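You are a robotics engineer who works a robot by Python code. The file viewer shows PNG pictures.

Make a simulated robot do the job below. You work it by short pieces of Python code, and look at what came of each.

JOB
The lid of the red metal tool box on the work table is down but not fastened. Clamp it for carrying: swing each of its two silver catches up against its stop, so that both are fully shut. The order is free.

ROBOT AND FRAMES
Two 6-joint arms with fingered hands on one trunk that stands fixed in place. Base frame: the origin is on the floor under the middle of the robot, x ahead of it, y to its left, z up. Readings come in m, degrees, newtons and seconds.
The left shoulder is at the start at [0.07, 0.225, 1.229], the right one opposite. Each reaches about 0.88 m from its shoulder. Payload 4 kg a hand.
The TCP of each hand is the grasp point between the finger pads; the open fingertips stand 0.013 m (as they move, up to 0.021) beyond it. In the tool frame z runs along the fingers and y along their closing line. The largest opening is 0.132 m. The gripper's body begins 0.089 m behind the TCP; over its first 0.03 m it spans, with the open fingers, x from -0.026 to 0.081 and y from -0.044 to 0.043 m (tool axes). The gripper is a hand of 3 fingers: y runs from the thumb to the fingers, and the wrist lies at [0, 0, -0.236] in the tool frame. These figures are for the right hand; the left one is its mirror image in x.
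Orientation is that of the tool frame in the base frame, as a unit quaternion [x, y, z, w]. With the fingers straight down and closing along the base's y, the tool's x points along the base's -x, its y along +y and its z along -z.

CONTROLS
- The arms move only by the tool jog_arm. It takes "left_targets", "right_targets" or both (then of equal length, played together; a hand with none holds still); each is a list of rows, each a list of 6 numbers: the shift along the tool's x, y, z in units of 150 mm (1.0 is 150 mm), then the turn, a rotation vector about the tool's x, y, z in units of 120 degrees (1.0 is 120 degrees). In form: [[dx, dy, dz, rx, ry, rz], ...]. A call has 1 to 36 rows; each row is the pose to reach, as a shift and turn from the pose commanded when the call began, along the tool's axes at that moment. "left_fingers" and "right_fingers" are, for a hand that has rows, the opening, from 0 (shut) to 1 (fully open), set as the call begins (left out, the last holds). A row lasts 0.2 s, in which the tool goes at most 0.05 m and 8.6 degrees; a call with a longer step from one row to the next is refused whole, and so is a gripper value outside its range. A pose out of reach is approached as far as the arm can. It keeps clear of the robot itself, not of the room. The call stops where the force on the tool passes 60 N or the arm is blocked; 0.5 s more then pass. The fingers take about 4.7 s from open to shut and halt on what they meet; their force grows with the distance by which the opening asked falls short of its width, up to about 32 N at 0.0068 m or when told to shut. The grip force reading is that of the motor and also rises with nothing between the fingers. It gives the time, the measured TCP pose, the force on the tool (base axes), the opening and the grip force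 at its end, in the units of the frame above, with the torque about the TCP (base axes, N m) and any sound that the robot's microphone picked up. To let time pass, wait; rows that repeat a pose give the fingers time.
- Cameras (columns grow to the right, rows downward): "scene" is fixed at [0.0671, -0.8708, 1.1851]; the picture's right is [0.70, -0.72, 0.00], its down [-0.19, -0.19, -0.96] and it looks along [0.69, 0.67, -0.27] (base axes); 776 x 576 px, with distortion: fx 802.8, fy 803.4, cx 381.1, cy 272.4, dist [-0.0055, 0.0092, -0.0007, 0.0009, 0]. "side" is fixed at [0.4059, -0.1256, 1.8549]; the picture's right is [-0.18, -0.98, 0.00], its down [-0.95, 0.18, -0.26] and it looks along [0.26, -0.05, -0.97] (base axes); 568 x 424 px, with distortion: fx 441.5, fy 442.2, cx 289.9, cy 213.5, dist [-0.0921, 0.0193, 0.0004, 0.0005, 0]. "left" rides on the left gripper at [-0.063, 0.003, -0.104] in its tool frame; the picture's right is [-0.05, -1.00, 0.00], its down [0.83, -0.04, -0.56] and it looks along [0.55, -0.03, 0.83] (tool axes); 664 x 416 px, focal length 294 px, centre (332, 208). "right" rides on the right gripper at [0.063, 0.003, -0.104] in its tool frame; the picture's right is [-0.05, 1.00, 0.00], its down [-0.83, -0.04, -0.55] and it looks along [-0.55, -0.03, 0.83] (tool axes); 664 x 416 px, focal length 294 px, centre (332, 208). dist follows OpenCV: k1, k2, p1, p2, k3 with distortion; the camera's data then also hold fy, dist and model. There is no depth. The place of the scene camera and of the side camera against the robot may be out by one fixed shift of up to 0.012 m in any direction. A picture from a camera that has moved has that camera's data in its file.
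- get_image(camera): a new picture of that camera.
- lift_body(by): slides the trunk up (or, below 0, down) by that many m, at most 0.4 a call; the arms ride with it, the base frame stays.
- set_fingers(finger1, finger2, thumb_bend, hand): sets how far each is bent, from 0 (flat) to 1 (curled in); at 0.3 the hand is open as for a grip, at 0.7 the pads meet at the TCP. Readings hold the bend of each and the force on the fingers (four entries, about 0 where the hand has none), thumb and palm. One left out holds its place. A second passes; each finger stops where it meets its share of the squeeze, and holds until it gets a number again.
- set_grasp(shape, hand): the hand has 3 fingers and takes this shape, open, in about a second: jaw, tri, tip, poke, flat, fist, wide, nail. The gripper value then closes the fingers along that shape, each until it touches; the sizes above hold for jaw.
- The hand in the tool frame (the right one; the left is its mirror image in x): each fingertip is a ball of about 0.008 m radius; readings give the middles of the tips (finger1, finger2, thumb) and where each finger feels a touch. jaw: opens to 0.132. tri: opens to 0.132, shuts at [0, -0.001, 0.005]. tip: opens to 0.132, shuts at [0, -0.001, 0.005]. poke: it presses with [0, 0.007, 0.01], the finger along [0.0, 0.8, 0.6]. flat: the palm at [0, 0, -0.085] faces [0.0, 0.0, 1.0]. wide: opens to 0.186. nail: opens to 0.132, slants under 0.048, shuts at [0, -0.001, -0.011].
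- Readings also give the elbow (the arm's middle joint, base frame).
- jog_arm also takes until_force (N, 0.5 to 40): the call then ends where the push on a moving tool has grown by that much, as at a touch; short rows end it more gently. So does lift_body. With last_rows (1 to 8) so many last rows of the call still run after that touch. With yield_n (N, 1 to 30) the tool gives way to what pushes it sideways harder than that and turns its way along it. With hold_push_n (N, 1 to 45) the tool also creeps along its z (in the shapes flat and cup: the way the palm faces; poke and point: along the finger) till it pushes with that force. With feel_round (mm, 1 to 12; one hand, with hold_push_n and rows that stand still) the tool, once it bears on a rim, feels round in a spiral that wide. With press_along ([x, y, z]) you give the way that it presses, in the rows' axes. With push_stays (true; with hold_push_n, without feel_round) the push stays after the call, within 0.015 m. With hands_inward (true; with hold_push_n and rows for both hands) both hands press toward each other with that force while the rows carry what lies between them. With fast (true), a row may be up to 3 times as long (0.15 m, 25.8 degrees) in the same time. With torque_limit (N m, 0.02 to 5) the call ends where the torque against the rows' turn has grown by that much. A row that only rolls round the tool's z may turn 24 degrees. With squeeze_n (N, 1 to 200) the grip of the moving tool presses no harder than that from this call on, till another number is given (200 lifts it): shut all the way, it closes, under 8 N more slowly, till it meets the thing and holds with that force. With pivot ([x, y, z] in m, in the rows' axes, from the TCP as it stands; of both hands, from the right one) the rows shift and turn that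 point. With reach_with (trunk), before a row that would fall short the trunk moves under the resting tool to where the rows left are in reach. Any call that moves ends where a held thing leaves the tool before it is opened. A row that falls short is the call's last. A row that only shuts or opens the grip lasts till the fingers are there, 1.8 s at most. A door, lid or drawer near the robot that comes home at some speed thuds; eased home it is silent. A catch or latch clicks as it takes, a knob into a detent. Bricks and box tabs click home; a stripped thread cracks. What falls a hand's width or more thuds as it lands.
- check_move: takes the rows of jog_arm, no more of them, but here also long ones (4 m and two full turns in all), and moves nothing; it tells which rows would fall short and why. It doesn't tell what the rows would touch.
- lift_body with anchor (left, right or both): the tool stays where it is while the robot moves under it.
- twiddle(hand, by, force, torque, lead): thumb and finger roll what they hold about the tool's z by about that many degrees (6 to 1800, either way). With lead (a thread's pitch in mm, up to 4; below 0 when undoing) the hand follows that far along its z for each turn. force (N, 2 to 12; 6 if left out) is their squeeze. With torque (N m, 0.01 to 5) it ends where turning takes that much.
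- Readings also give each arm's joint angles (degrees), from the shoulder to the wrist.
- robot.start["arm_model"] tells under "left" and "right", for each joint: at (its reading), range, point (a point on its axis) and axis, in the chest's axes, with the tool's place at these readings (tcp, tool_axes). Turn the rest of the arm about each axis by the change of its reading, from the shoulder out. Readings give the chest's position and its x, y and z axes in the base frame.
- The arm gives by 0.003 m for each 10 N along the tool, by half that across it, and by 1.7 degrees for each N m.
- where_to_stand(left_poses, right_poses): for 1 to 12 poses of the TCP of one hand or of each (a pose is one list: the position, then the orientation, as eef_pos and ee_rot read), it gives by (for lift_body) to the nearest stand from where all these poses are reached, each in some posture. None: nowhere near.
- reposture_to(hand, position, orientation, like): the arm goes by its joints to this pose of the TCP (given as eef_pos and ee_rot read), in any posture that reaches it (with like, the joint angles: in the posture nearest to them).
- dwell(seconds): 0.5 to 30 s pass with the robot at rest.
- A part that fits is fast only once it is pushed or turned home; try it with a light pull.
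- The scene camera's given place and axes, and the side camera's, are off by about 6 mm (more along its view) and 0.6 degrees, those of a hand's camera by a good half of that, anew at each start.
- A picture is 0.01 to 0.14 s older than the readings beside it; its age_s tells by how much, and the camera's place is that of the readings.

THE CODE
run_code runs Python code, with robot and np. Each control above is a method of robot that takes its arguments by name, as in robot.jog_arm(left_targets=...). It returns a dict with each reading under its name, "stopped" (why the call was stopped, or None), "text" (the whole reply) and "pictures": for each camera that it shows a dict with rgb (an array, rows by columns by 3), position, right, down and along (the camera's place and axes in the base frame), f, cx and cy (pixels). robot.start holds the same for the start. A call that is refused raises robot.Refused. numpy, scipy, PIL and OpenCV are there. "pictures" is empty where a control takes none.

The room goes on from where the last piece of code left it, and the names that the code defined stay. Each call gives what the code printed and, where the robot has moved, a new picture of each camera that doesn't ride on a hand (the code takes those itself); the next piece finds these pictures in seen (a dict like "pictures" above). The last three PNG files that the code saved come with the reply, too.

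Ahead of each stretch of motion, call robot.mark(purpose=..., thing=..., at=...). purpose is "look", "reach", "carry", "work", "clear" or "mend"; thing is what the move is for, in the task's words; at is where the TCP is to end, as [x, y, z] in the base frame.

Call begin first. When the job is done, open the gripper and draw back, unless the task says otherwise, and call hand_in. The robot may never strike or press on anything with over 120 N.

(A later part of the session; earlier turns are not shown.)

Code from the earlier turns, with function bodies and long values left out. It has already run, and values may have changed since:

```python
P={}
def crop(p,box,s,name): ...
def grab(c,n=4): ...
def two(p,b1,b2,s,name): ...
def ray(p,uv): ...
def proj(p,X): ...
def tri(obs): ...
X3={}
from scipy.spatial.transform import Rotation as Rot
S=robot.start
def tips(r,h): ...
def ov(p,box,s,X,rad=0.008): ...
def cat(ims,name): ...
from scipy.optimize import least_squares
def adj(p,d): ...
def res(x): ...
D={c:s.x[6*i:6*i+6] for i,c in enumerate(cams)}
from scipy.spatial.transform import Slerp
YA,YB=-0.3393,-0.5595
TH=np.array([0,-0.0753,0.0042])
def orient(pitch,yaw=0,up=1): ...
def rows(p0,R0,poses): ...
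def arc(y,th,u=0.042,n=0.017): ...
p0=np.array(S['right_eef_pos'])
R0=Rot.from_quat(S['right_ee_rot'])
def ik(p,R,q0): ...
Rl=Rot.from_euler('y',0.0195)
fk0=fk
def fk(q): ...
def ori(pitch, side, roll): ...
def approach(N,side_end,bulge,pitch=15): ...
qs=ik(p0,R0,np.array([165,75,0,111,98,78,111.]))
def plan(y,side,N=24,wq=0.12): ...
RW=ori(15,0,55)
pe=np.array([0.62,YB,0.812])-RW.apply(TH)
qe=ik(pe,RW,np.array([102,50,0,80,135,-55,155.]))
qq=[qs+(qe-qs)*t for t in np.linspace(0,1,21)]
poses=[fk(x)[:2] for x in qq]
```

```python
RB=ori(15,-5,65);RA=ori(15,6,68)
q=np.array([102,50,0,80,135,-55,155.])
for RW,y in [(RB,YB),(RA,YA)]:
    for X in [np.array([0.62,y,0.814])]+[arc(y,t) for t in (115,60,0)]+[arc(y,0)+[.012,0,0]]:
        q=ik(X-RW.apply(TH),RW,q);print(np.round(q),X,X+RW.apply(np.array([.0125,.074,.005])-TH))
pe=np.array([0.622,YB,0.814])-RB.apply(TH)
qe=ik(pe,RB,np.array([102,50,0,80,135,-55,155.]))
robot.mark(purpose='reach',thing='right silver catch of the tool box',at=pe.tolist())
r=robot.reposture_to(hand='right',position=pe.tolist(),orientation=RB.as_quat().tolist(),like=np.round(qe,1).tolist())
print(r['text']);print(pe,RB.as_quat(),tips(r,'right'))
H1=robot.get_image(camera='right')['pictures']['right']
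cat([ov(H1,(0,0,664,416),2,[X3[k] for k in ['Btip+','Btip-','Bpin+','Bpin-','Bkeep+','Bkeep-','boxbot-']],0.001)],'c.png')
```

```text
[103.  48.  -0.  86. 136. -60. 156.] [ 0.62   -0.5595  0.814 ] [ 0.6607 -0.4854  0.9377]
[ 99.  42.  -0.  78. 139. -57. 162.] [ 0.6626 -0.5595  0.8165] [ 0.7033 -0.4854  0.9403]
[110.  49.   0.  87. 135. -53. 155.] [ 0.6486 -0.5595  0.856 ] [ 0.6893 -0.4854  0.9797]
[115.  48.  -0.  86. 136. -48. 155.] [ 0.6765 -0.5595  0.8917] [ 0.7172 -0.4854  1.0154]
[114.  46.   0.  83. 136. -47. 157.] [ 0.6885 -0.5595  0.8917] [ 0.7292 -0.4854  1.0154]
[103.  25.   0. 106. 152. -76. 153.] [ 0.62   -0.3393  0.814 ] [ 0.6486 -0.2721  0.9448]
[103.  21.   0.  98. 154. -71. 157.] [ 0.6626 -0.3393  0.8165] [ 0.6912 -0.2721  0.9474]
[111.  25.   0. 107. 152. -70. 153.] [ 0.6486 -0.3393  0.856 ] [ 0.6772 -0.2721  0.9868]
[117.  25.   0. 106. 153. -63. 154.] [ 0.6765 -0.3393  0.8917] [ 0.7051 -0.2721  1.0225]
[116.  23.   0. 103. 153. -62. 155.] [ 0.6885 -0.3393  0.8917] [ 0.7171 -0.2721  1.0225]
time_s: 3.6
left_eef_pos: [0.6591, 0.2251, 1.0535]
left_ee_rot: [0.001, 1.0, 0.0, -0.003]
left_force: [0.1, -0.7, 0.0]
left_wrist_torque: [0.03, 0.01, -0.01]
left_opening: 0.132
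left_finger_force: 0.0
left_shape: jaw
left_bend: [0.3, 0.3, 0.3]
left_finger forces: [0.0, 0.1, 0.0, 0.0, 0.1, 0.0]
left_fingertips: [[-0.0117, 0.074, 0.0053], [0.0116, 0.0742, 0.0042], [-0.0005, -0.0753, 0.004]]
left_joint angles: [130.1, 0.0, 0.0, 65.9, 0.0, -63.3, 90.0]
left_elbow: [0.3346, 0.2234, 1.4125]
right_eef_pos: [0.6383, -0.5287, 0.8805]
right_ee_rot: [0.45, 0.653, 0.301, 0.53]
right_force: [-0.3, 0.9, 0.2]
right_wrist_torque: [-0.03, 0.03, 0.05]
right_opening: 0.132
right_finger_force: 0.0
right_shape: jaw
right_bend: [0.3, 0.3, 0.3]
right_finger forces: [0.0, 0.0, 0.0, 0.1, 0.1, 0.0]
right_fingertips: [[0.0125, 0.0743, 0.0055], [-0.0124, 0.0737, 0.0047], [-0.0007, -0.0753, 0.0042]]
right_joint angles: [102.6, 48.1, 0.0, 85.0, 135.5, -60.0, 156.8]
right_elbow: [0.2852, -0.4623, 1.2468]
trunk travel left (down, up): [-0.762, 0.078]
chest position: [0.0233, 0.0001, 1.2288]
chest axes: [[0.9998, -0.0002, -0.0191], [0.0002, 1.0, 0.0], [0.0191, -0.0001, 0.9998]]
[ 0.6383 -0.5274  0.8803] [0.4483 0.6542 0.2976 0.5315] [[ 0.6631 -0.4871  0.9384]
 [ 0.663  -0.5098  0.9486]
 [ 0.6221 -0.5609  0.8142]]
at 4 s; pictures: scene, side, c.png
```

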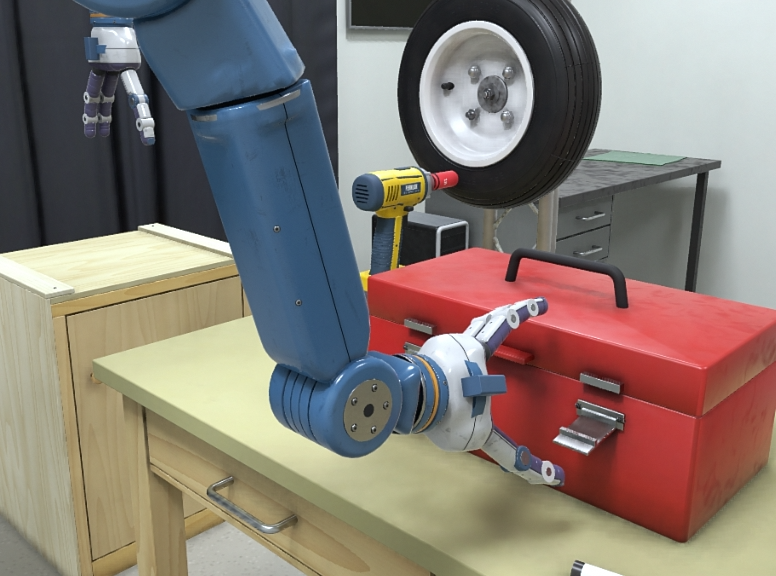

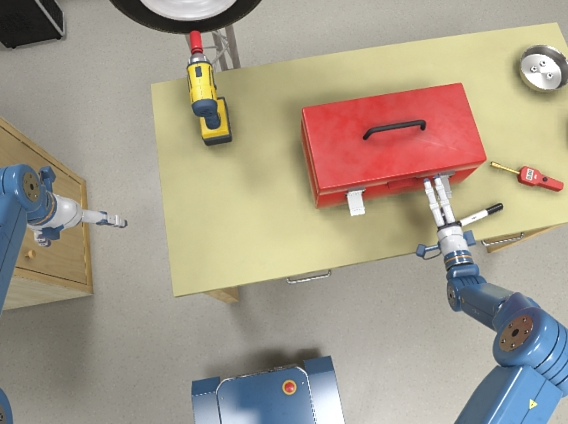

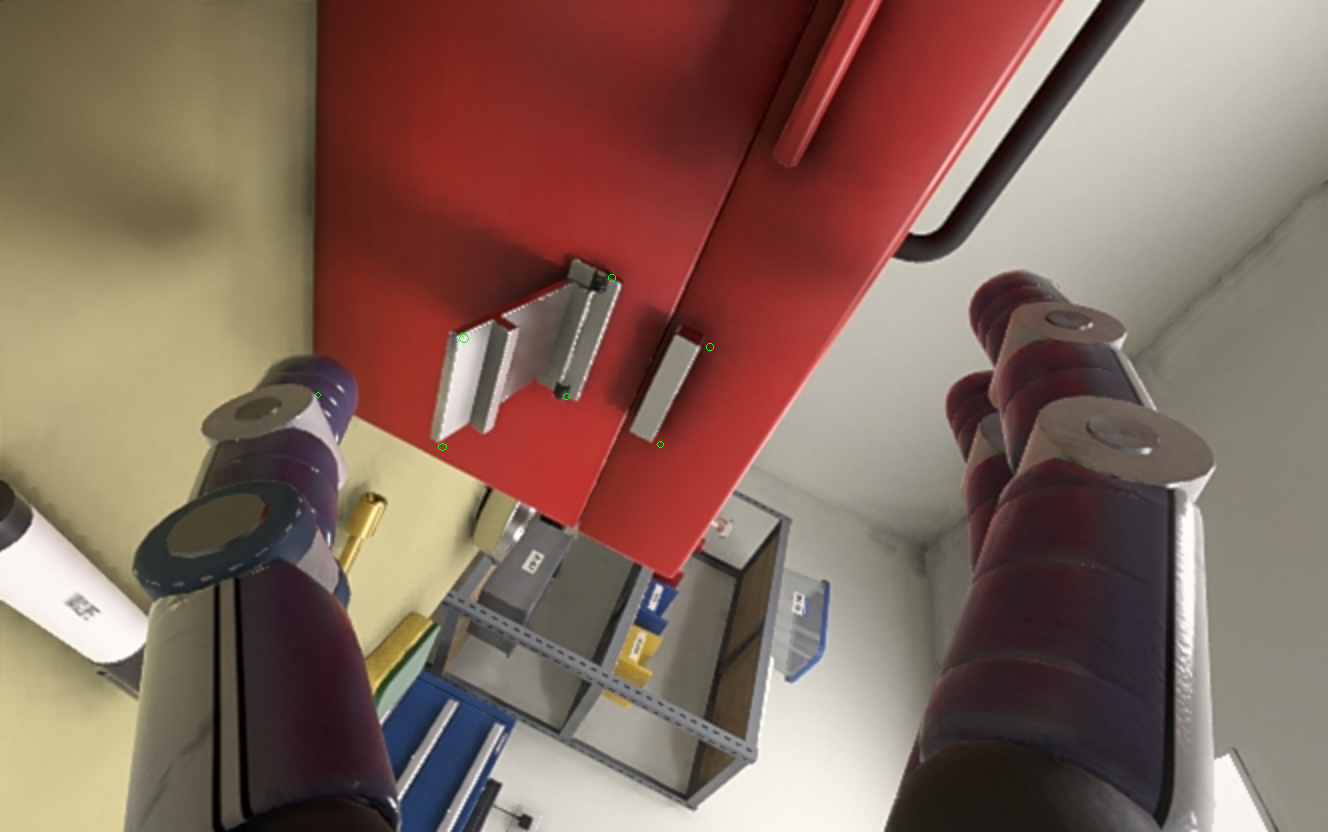

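```python
cmd=[pe.copy(),RB]
def go(thumbs,Rs=None,**kw):
    Rs=Rs or [cmd[1]]*len(thumbs)
    poses=[(np.array(X)-R.apply(TH),R) for X,R in zip(thumbs,Rs)]
    r=robot.jog_arm(right_targets=rows(cmd[0],cmd[1],poses),**kw)
    cmd[0],cmd[1]=poses[-1]
    print('\n'.join(l for l in r['text'].split('\n') if not l.startswith(('left','chest'))));print('stopped',r['stopped'],'thumb',tips(r,'right')[2],'asked',thumbs[-1])
    return r
dT=np.r_[R0.inv().apply(D['right'][:3]),R0.inv().apply(D['right'][3:])]
def hand():
    r=robot.get_image(camera='right');p=r['pictures']['right'];R=cmd[1]
    return adj(p,np.r_[R.apply(dT[:3]),R.apply(dT[3:])])
print((proj(hand(),[X3[k] for k in ['Btip+','Btip-','Bpin+','Bpin-','Bkeep+','Bkeep-']])+.5)*2)
def swing(y):
    return [arc(y,t,u=0.042+0.003*t/105) for t in (105,95,85,75,65,55,45,35,27,20,14,9,4,0)]+[arc(y,0)+[0.002,0,0],arc(y,0)+[0.004,0,0]]
path=[np.array([0.636,YB,0.8135]),np.array([0.649,YB,0.815])]+swing(YB)
robot.mark(purpose='work',thing='right silver catch of the tool box',at=(path[-1]-RB.apply(TH)).tolist())
r=go(path,until_force=14)
H2=hand()
cat([ov(H2,(0,0,664,416),2,[X3[k] for k in ['Bpin+','Bpin-','Bkeep+','Bkeep-']]+[arc(YB+s*.0175,0,.0516,.0073) for s in (-1,1)],0.001)],'c.png')
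crop(robot.get_image(camera='scene')['pictures']['scene'],(520,320,680,460),7,'a.png')
```

```text
[[459.6968 336.4388]
 [438.9978 443.3016]
 [606.8053 276.4433]
 [562.3489 393.6257]
 [703.9111 345.0673]
 [654.9807 441.4758]]
time_s: 9.2
right_eef_pos: [0.6946, -0.5267, 0.9588]
right_ee_rot: [0.45, 0.655, 0.299, 0.529]
right_force: [-3.9, -0.5, 1.0]
right_wrist_torque: [-0.1, 0.25, -0.17]
right_opening: 0.1315
right_finger_force: 0.1
right_shape: jaw
right_bend: [0.3, 0.3, 0.3]
right_finger forces: [0.0, 0.0, 0.0, 0.0, 4.2, 0.1]
right_fingertips: [[0.0125, 0.0743, 0.0055], [-0.0124, 0.0737, 0.0047], [0.0003, -0.0768, 0.0031]]
right_touch: [-, -, [-0.0004, -0.0754, 0.0099]]
right_joint angles: [115.5, 47.7, 0.0, 84.8, 135.4, -46.7, 156.1]
right_elbow: [0.2802, -0.4613, 1.2955]
right joints allow a turn about the tool's z of: [10.0, -330.0]
trunk travel left (down, up): [-0.762, 0.078]
heard: click
stopped None thumb [ 0.6766 -0.5587  0.8913] asked [ 0.6805 -0.5595  0.8917]
at 9 s; pictures: scene, side, c.png, a.png
```

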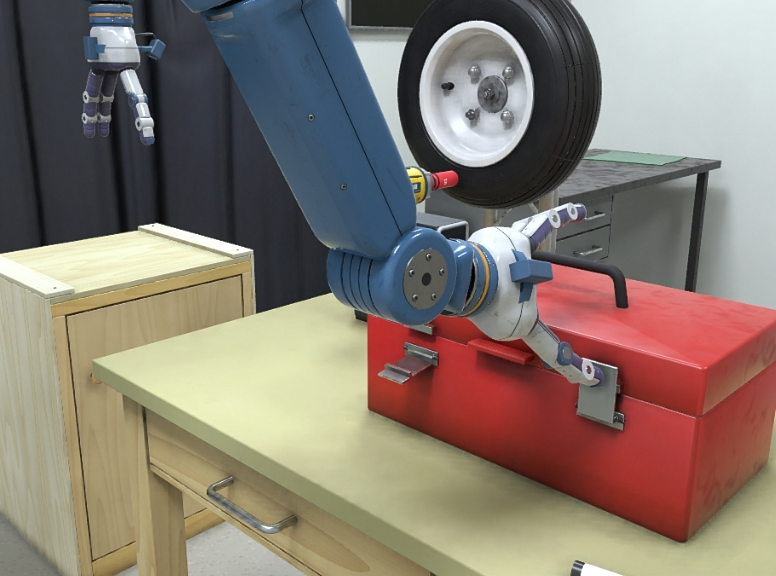

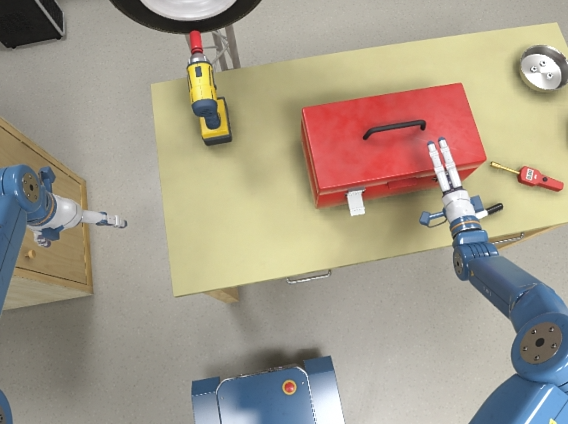

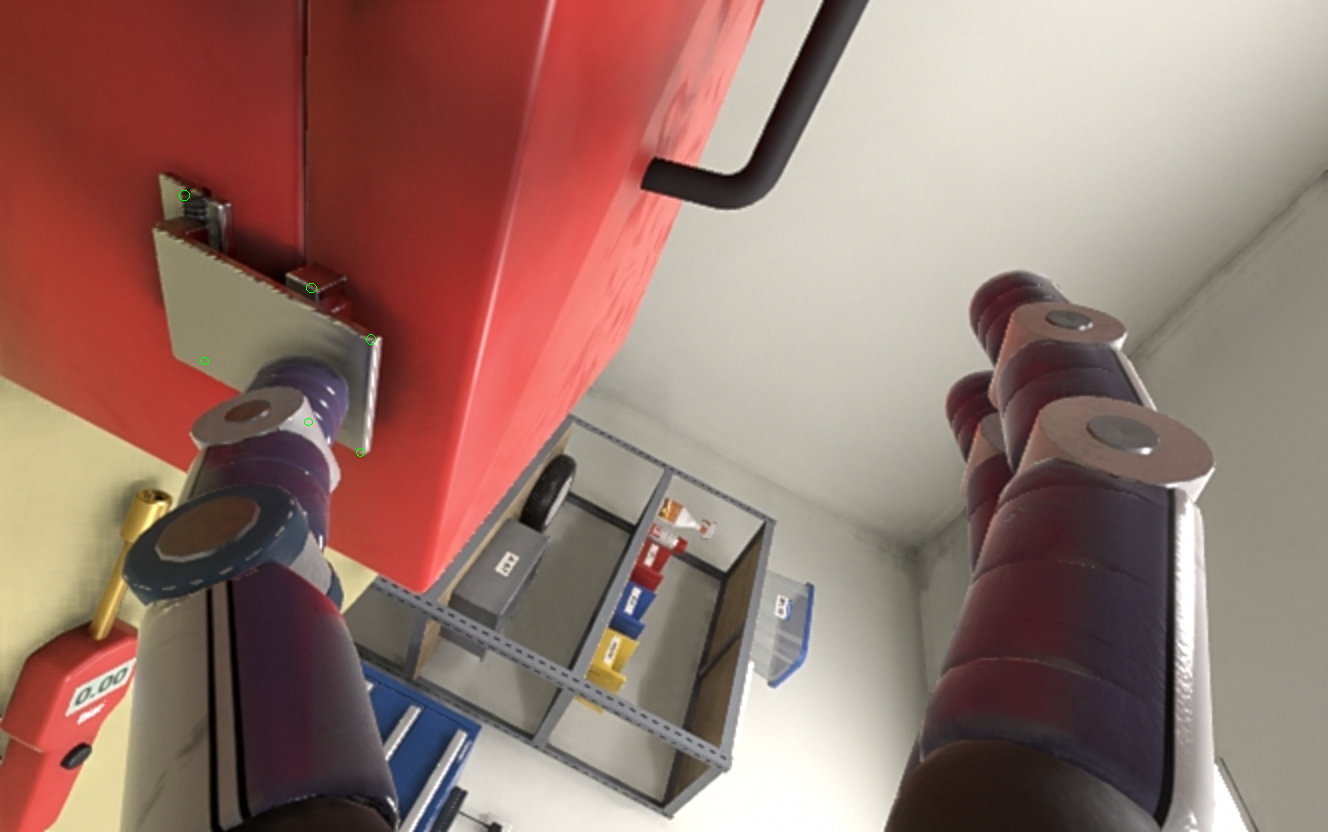

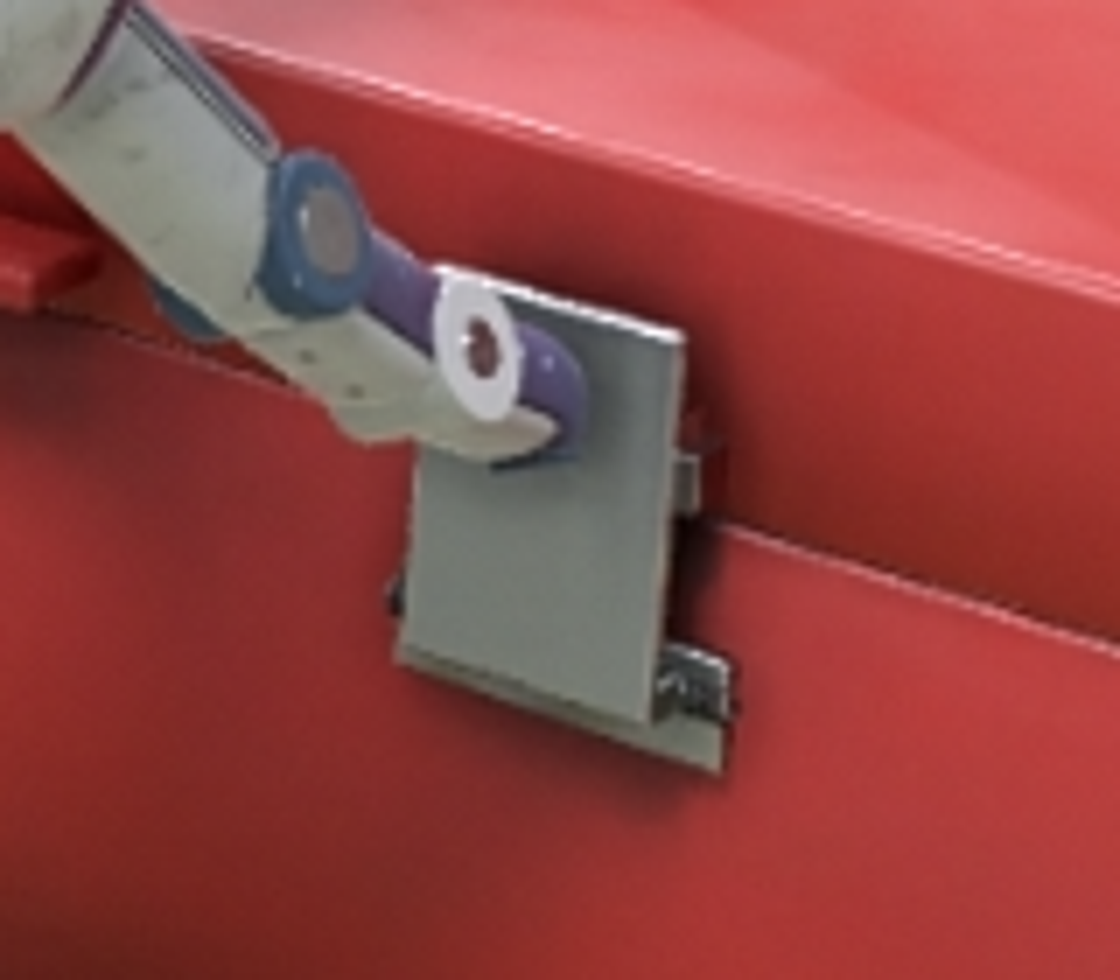

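```python
SC=adj(P['scene'],D['scene'])
c={}
for k,a,b in [('b-',(650,722),(173,354)),('t-',(678,337),(367,454)),('b+',(398,648),(153,230)),('t+',(430,270),(377,343))]:
    c[k],e=tri([(SC,(520+a[0]/7,320+a[1]/7)),(H2,np.array(b)/2)]);print(k,c[k],np.round(e,4))
for s_ in '+-':
    d=c['t'+s_]-c['b'+s_];print(np.degrees(np.arctan2(-d[0],d[2])))
def bez(Pn,t):
    Pn=[np.array(p,float) for p in Pn]
    while len(Pn)>1:Pn=[a+(b-a)*t for a,b in zip(Pn,Pn[1:])]
    return Pn[0]
st=path[-1];N=14
ctrl=[st,[0.60,YB,0.892],[0.585,YA-0.01,0.812],[0.636,YA,0.8135]]
sl=Slerp([0,1],Rot.concatenate([RB,RA]))
ts=[0.6*t+0.4*(3*t*t-2*t**3) for t in np.linspace(0,1,N+1)[1:]]
tp=[bez(ctrl,t) for t in ts];tR=[sl(3*t*t-2*t**3) for t in ts]
print(np.array(tp))
pathA=[np.array([0.649,YA,0.815])]+swing(YA)
print(robot.check_move(right_targets=rows(cmd[0],cmd[1],[(X-R.apply(TH),R) for X,R in zip(tp+pathA,tR+[RA]*len(pathA))]))['text'])
crop(H2,(60,70,210,240),7,'a.png')
```

```text
b- [ 0.6863 -0.577   0.848 ] [0.0003 0.0003]
t- [ 0.686  -0.5766  0.9021] [0.001 0.001]
b+ [ 0.6848 -0.5419  0.8482] [0.0014 0.0014]
t+ [ 0.6854 -0.5417  0.9018] [0.0012 0.0012]
-0.6779057876128253
0.26845178817565407
[[ 0.6692 -0.5581  0.8912]
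 [ 0.6567 -0.5527  0.8892]
 [ 0.6441 -0.5422  0.8853]
 [ 0.6323 -0.5263  0.8793]
 [ 0.6221 -0.5053  0.8715]
 [ 0.6142 -0.4804  0.8622]
 [ 0.6089 -0.4531  0.8522]
 [ 0.6066 -0.4257  0.8421]
 [ 0.607  -0.4001  0.8329]
 [ 0.6101 -0.3781  0.8252]
 [ 0.6152 -0.3609  0.8194]
 [ 0.6218 -0.349   0.8157]
 [ 0.629  -0.3421  0.8138]
 [ 0.636  -0.3393  0.8135]]
every row is in reach
right fingertips at the last pose, as now bent (base frame): [[0.709, -0.272, 1.023], [0.714, -0.295, 1.031], [0.679, -0.34, 0.89]]
at 9 s; pictures: scene, side, a.png
```

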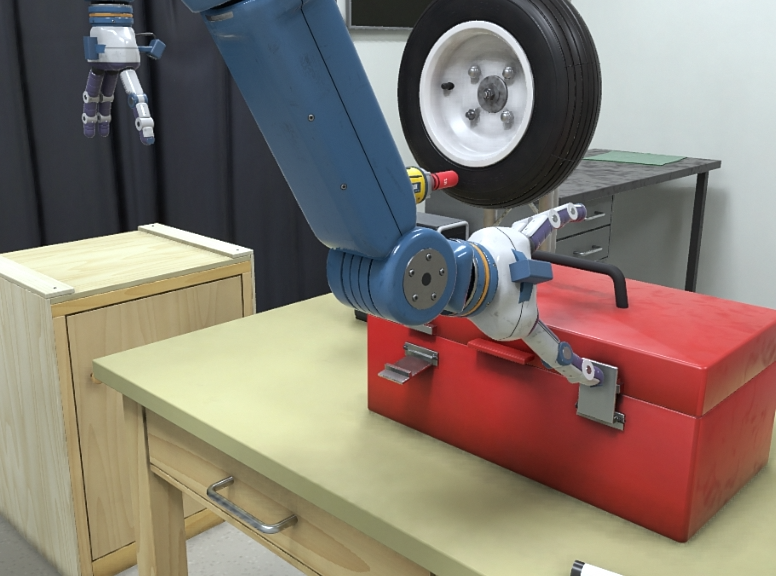

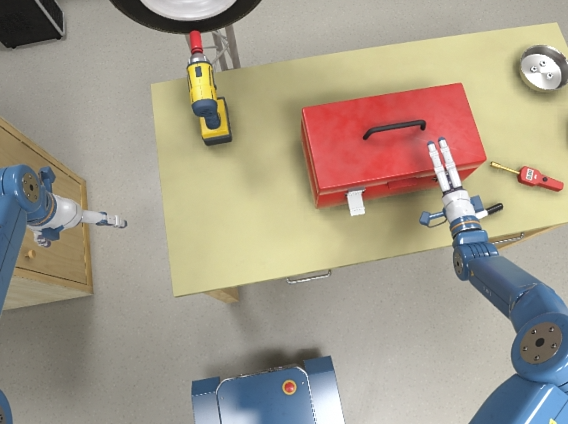

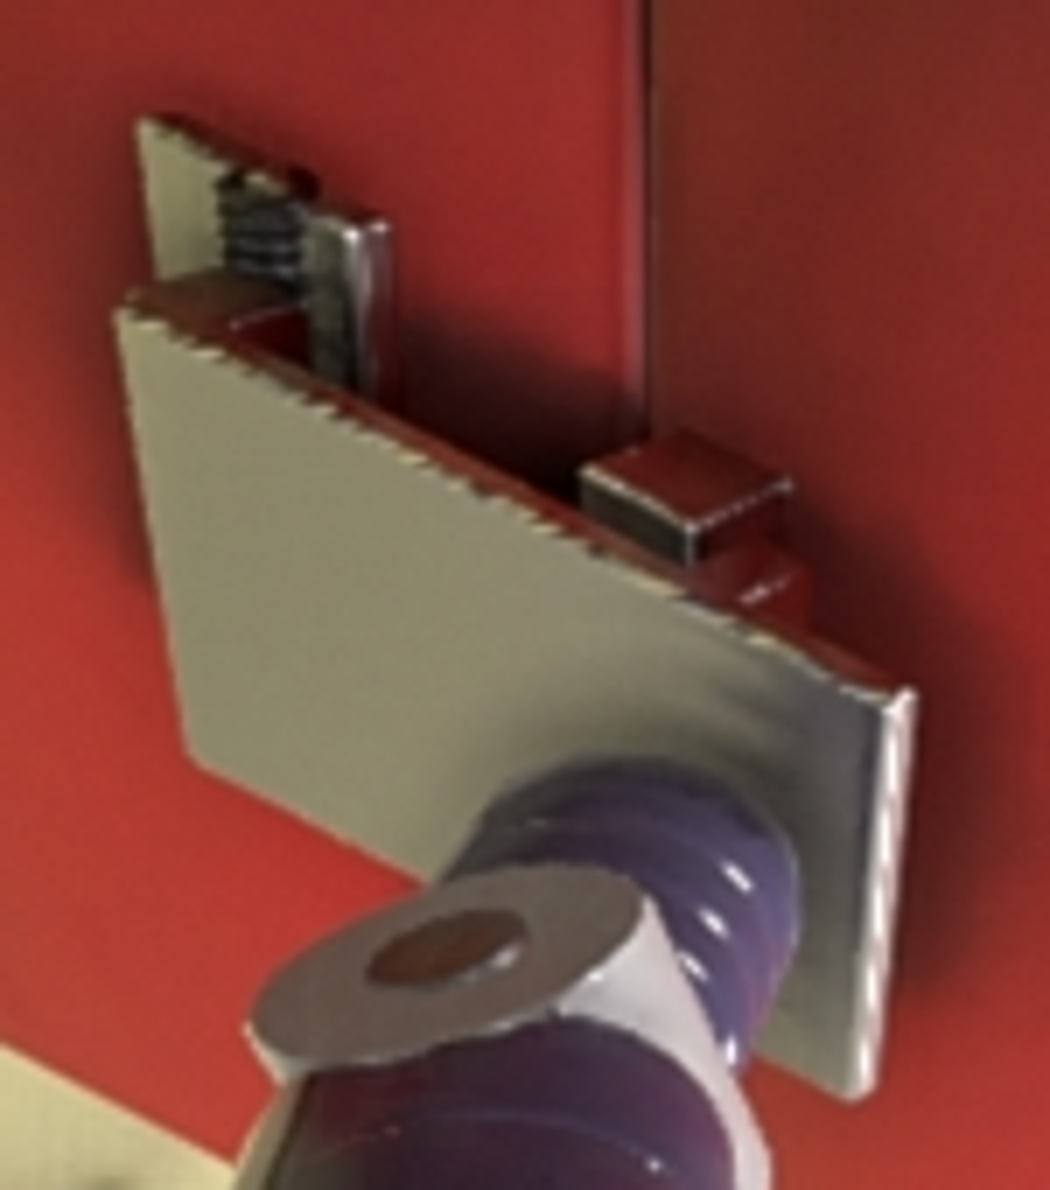

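```python
robot.mark(purpose='reach',thing='left silver catch of the tool box',at=(tp[-1]-RA.apply(TH)).tolist())
r=go(tp,tR)
H3=hand()
cat([ov(H3,(0,0,664,416),2,[X3[k] for k in ['Apin+','Apin-','Atip+','Atip-','Akeep-']]+list(c.values()),0.001)],'c.png')
cat([ov(adj(robot.get_image(camera='scene')['pictures']['scene'],D['scene']),(520,320,680,460),7,list(c.values()),0.001)],'a.png')
```

```text
time_s: 12.5
right_eef_pos: [0.6484, -0.3116, 0.8832]
right_ee_rot: [0.418, 0.673, 0.374, 0.481]
right_force: [0.4, 0.5, -0.3]
right_wrist_torque: [-0.01, 0.02, -0.02]
right_opening: 0.132
right_finger_force: 0.2
right_shape: jaw
right_bend: [0.3, 0.3, 0.28]
right_finger forces: [0.1, 0.1, 0.0, 0.0, 0.1, 0.1]
right_fingertips: [[0.0125, 0.0743, 0.0055], [-0.0124, 0.0737, 0.0047], [0.0003, -0.0744, 0.0051]]
right_joint angles: [103.2, 23.0, 0.0, 102.6, 152.8, -74.3, 154.7]
right_elbow: [0.3651, -0.3537, 1.2685]
right joints allow a turn about the tool's z of: [10.0, -330.0]
trunk travel left (down, up): [-0.762, 0.078]
stopped None thumb [ 0.6381 -0.3383  0.8143] asked [ 0.636  -0.3393  0.8135]
at 13 s; pictures: scene, side, c.png, a.png
```

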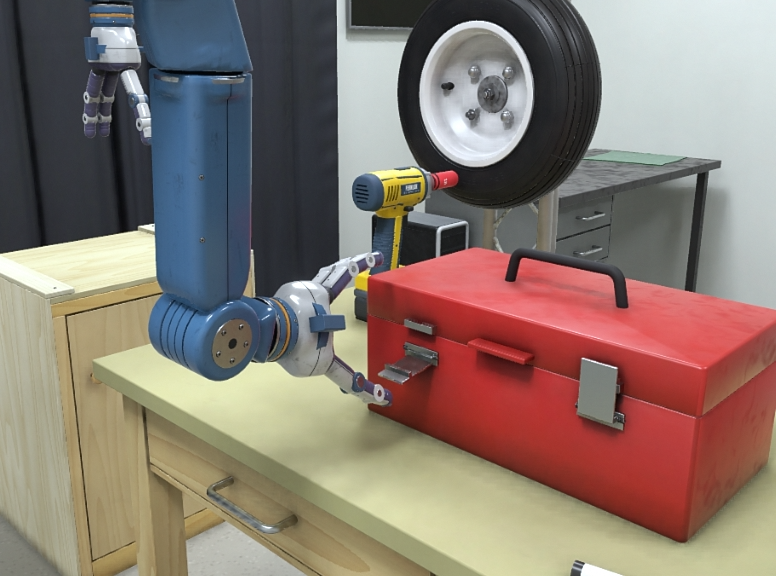

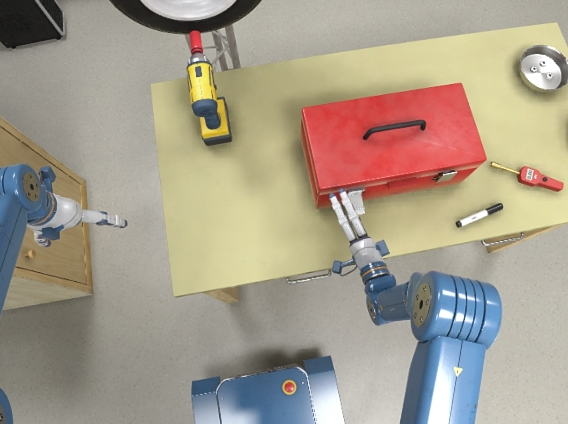

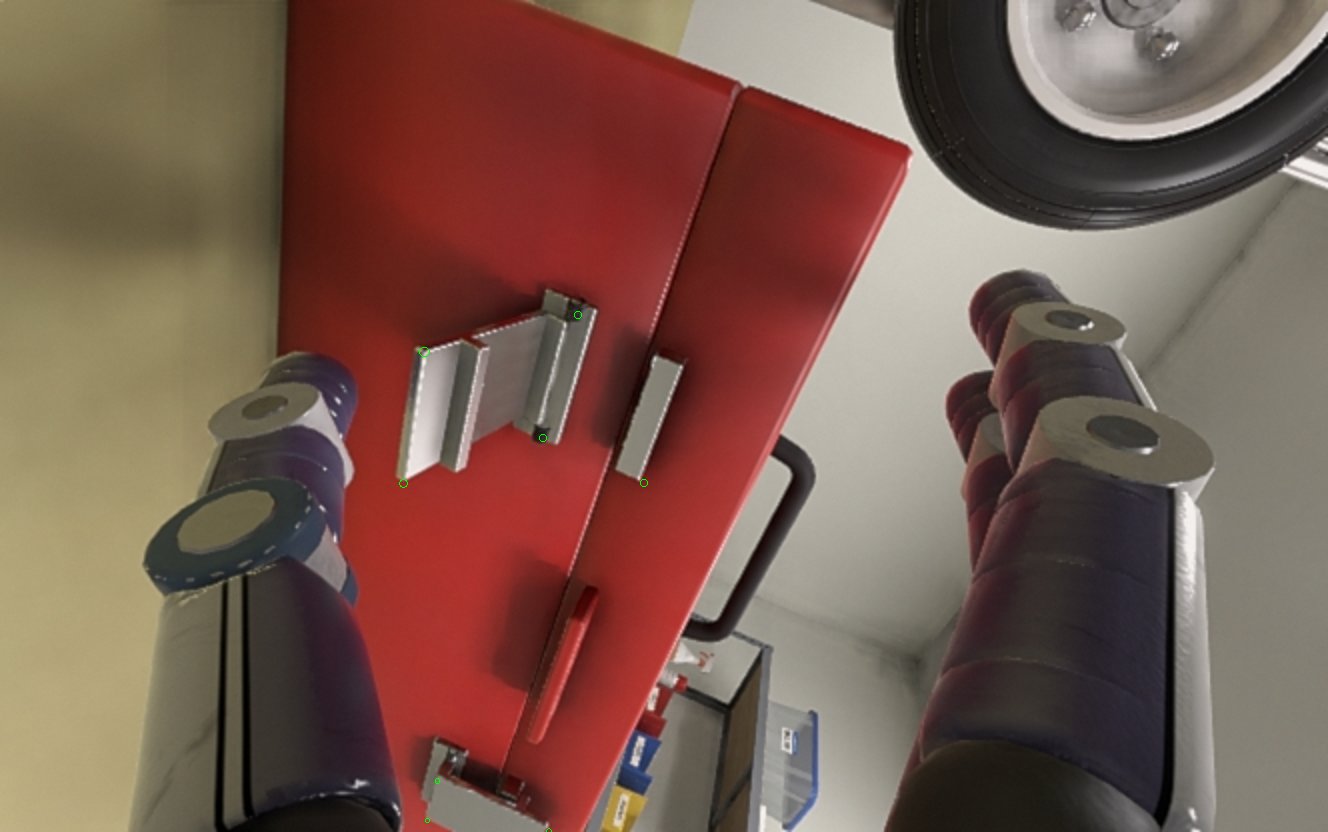

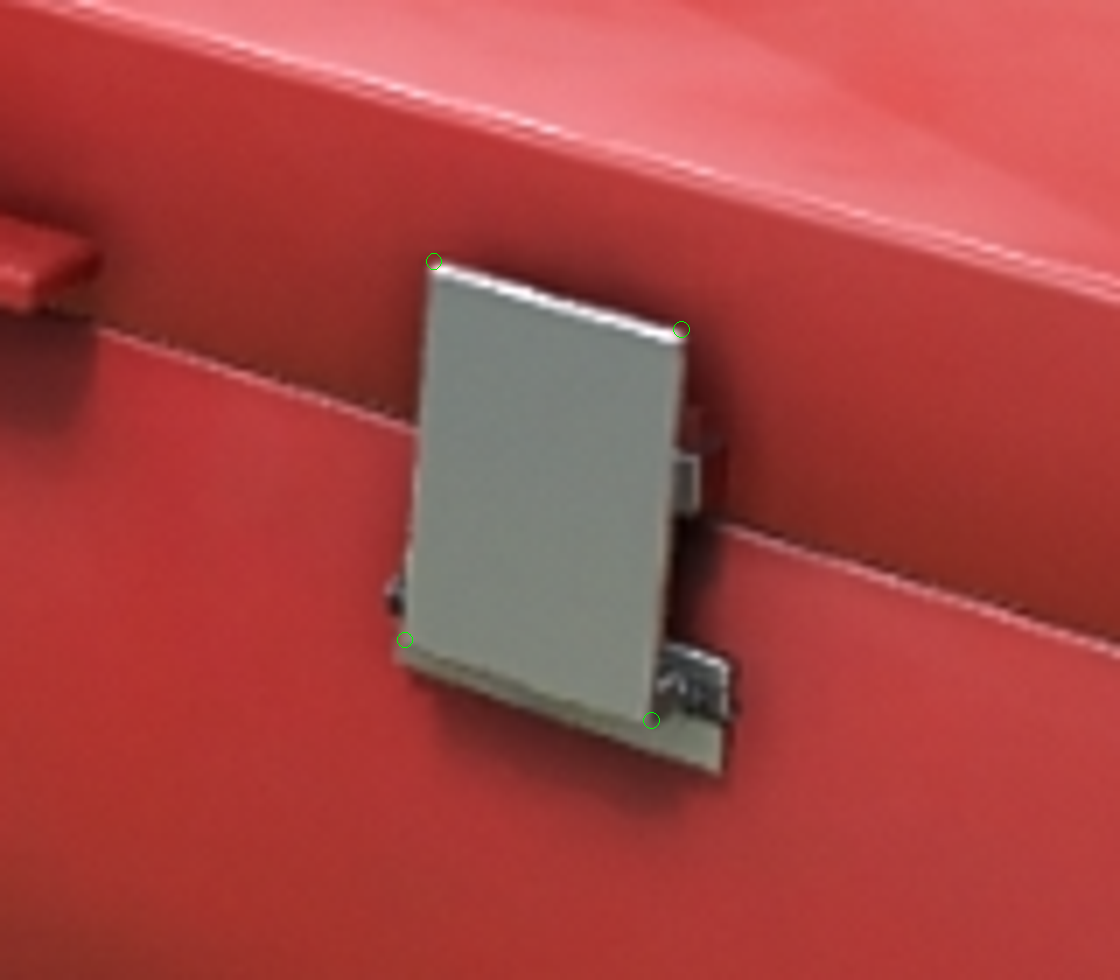

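```python
robot.mark(purpose='work',thing='left silver catch of the tool box',at=(pathA[-1]-RA.apply(TH)).tolist())
r=go(pathA,until_force=14)
H4=hand()
cA_=[v+[0,YA-YB,0] for v in c.values()]
cat([ov(H4,(0,0,664,416),2,cA_,0.001)],'c.png')
cat([ov(adj(robot.get_image(camera='scene')['pictures']['scene'],D['scene']),(360,280,480,390),9,cA_,0.001)],'a.png')
crop(H4,(50,90,200,260),7,'b.png')
```

```text
time_s: 17.7
right_eef_pos: [0.6895, -0.3109, 0.9622]
right_ee_rot: [0.42, 0.675, 0.373, 0.478]
right_force: [-4.1, -0.2, 1.5]
right_wrist_torque: [0.02, 0.24, -0.11]
right_opening: 0.132
right_finger_force: 0.0
right_shape: jaw
right_bend: [0.3, 0.3, 0.29]
right_finger forces: [0.1, 0.1, 0.0, 0.0, 4.2, 0.0]
right_fingertips: [[0.0125, 0.0743, 0.0055], [-0.0124, 0.0737, 0.0047], [-0.0001, -0.0769, 0.0037]]
right_touch: [-, -, [-0.0007, -0.0749, 0.0098]]
right_joint angles: [116.9, 24.2, 0.0, 105.3, 153.3, -62.4, 154.2]
right_elbow: [0.346, -0.356, 1.3383]
right joints allow a turn about the tool's z of: [10.0, -330.0]
trunk travel left (down, up): [-0.762, 0.078]
heard: click
stopped None thumb [ 0.6769 -0.339   0.8916] asked [ 0.6805 -0.3393  0.8917]
at 18 s; pictures: scene, side, c.png, a.png, b.png
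```

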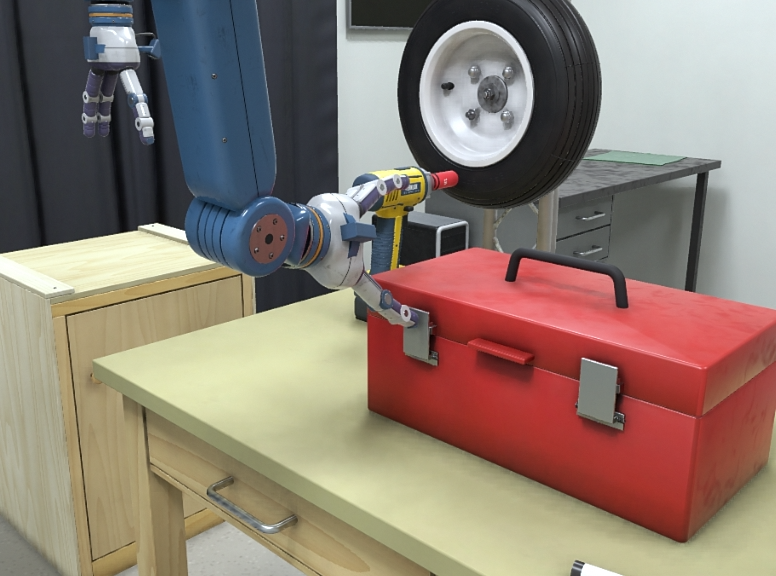

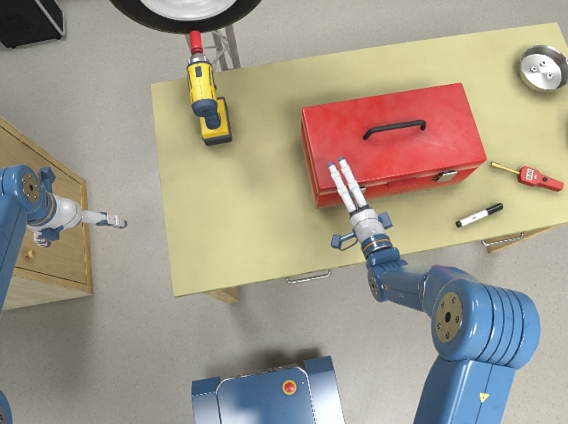

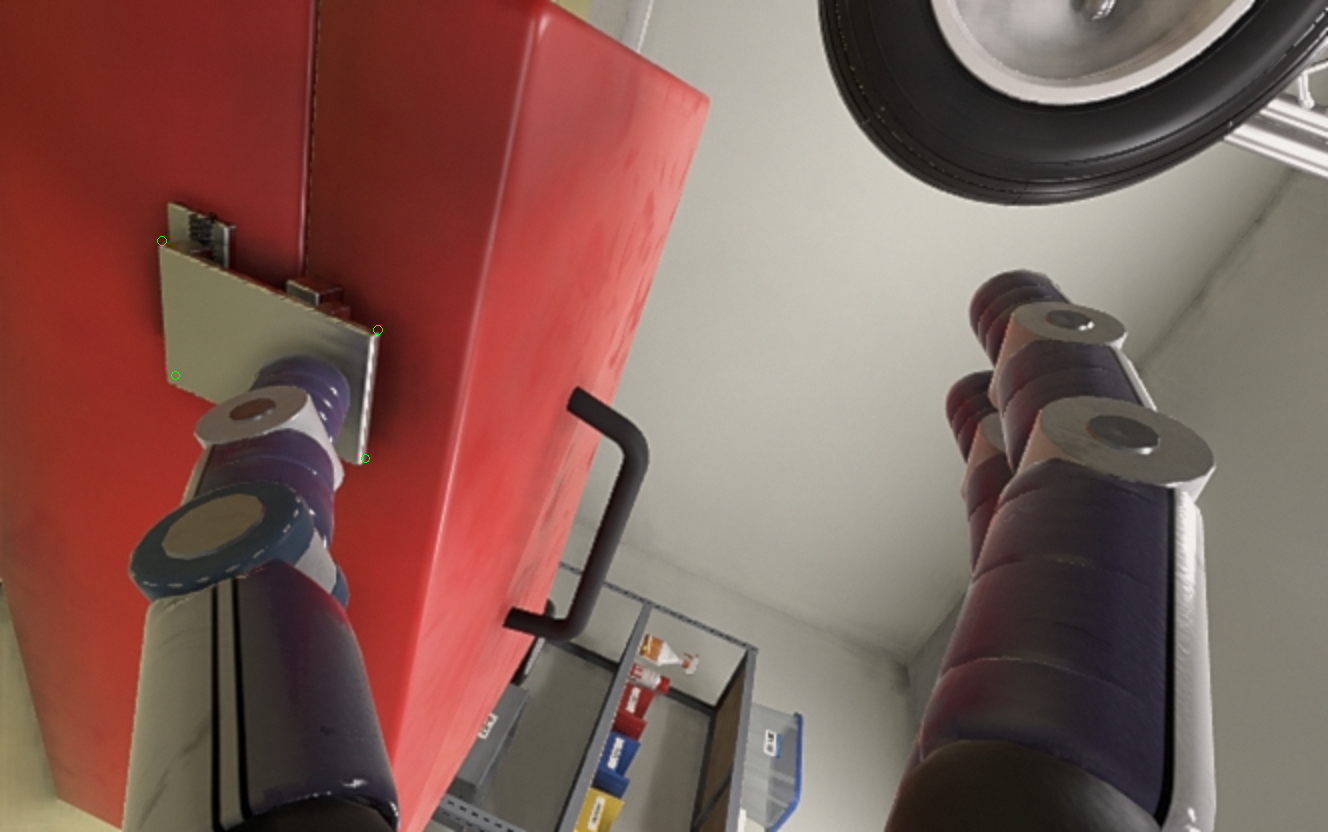

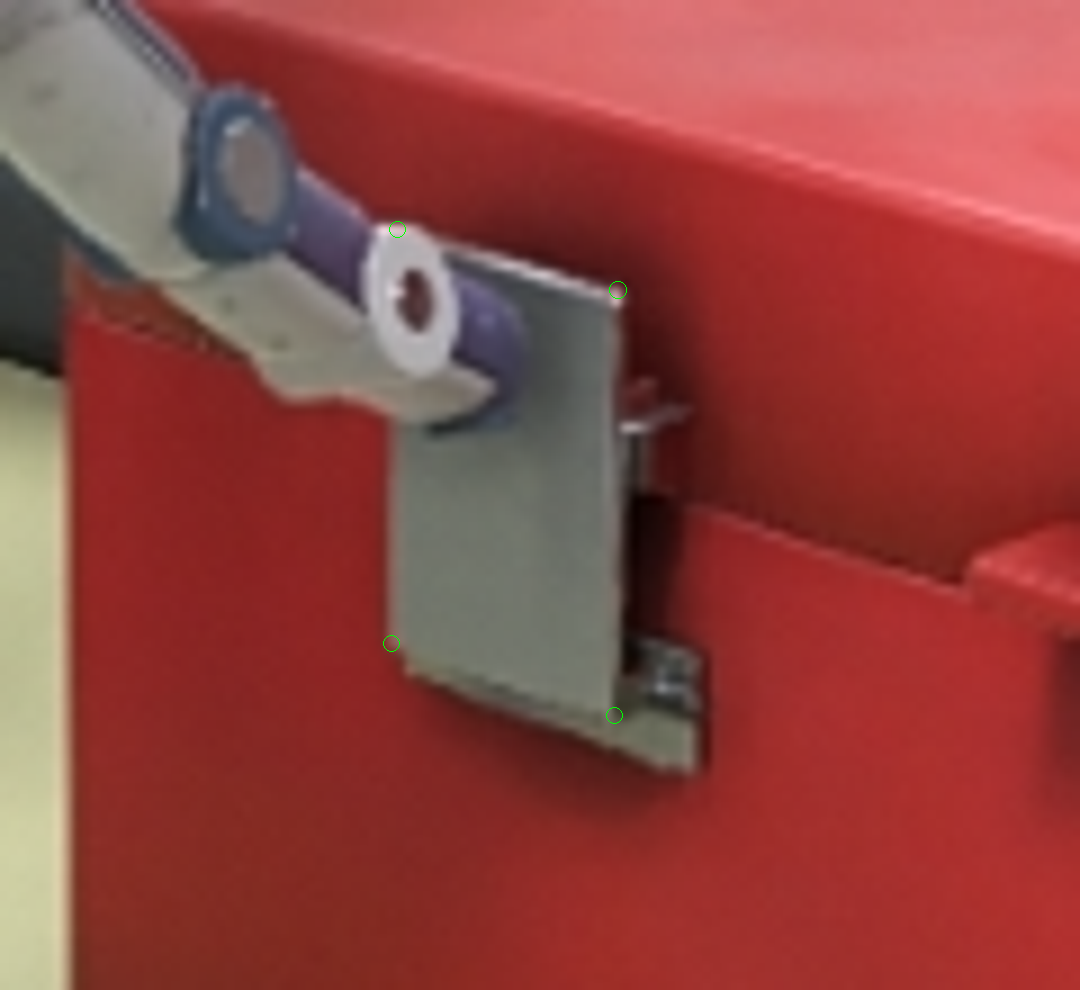

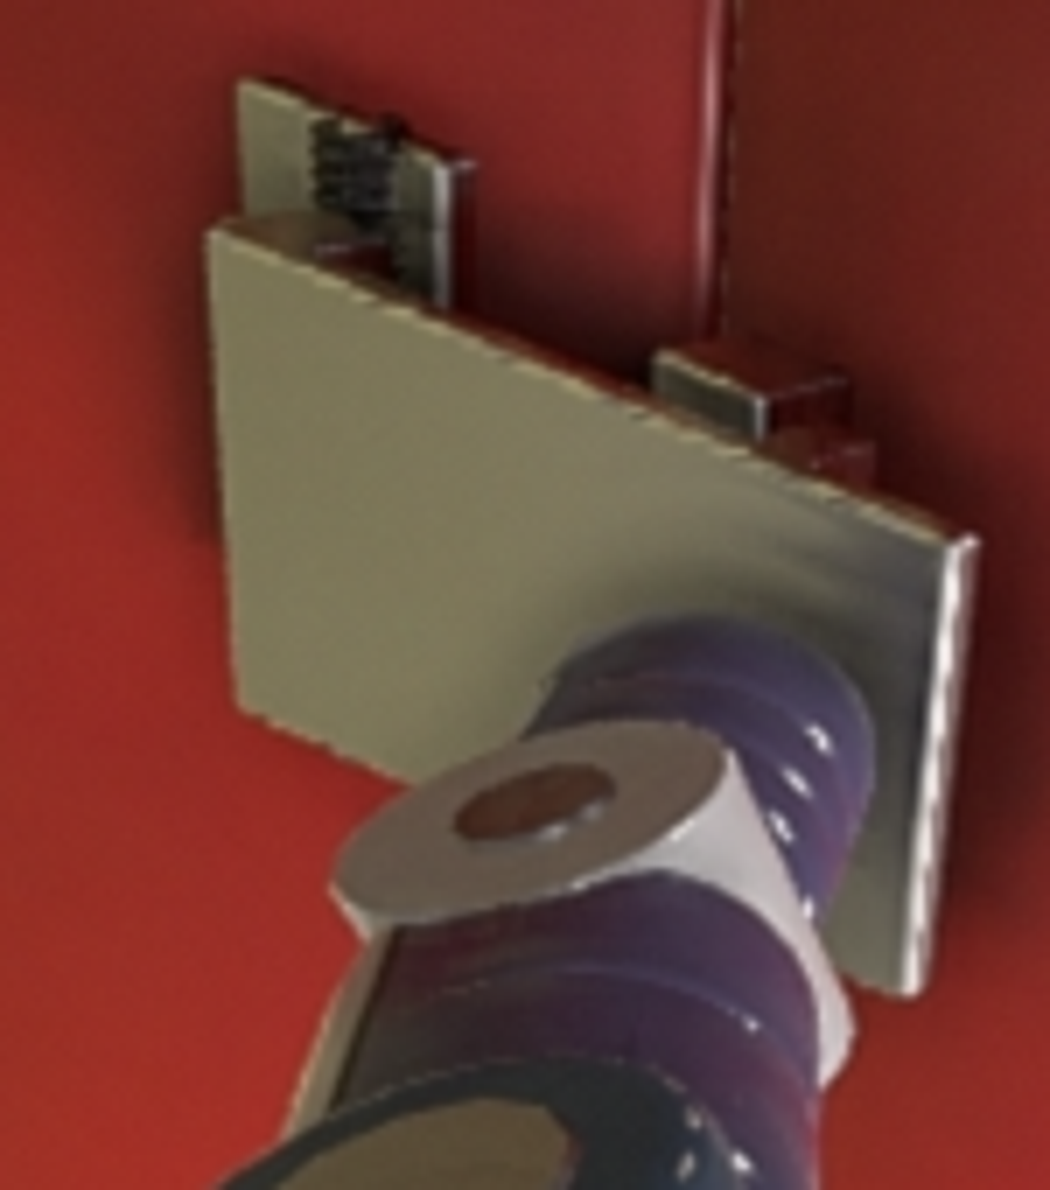

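```python
st=pathA[-1];en=st+[-0.125,-0.015,0.015]
back=[st+(en-st)*(0.4*t+0.6*(3*t*t-2*t**3)) for t in np.linspace(0,1,7)[1:]]
ck=robot.check_move(right_targets=rows(cmd[0],cmd[1],[(X-RA.apply(TH),RA) for X in back]))['text'];print(ck)
if ck.startswith('every row'):
    robot.mark(purpose='clear',thing='tool box',at=(en-RA.apply(TH)).tolist())
    r=go(back)
    cat([ov(hand(),(0,0,664,416),2,cA_+list(c.values()),0.001)],'c.png')
    cat([ov(adj(robot.get_image(camera='scene')['pictures']['scene'],D['scene']),(370,290,650,450),5,cA_+list(c.values()),0.001)],'a.png')
```

```text
every row is in reach
right fingertips at the last pose, as now bent (base frame): [[0.584, -0.287, 1.038], [0.589, -0.31, 1.046], [0.555, -0.355, 0.905]]
time_s: 19.5
right_eef_pos: [0.567, -0.3254, 0.9756]
right_ee_rot: [0.418, 0.673, 0.374, 0.482]
right_force: [-0.4, 0.2, 0.3]
right_wrist_torque: [0.02, 0.0, 0.03]
right_opening: 0.132
right_finger_force: 0.0
right_shape: jaw
right_bend: [0.3, 0.3, 0.28]
right_finger forces: [0.0, 0.0, 0.1, 0.0, 0.0, 0.1]
right_fingertips: [[0.0125, 0.0743, 0.0055], [-0.0124, 0.0737, 0.0047], [-0.0004, -0.0753, 0.0041]]
right_joint angles: [127.1, 55.3, 0.0, 127.8, 140.1, -63.8, 127.2]
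right_elbow: [0.2344, -0.4911, 1.3151]
right joints allow a turn about the tool's z of: [30.0, -300.0]
trunk travel left (down, up): [-0.762, 0.078]
stopped None thumb [ 0.5558 -0.3533  0.9064] asked [ 0.5555 -0.3543  0.9067]
at 20 s; pictures: scene, side, c.png, a.png
```

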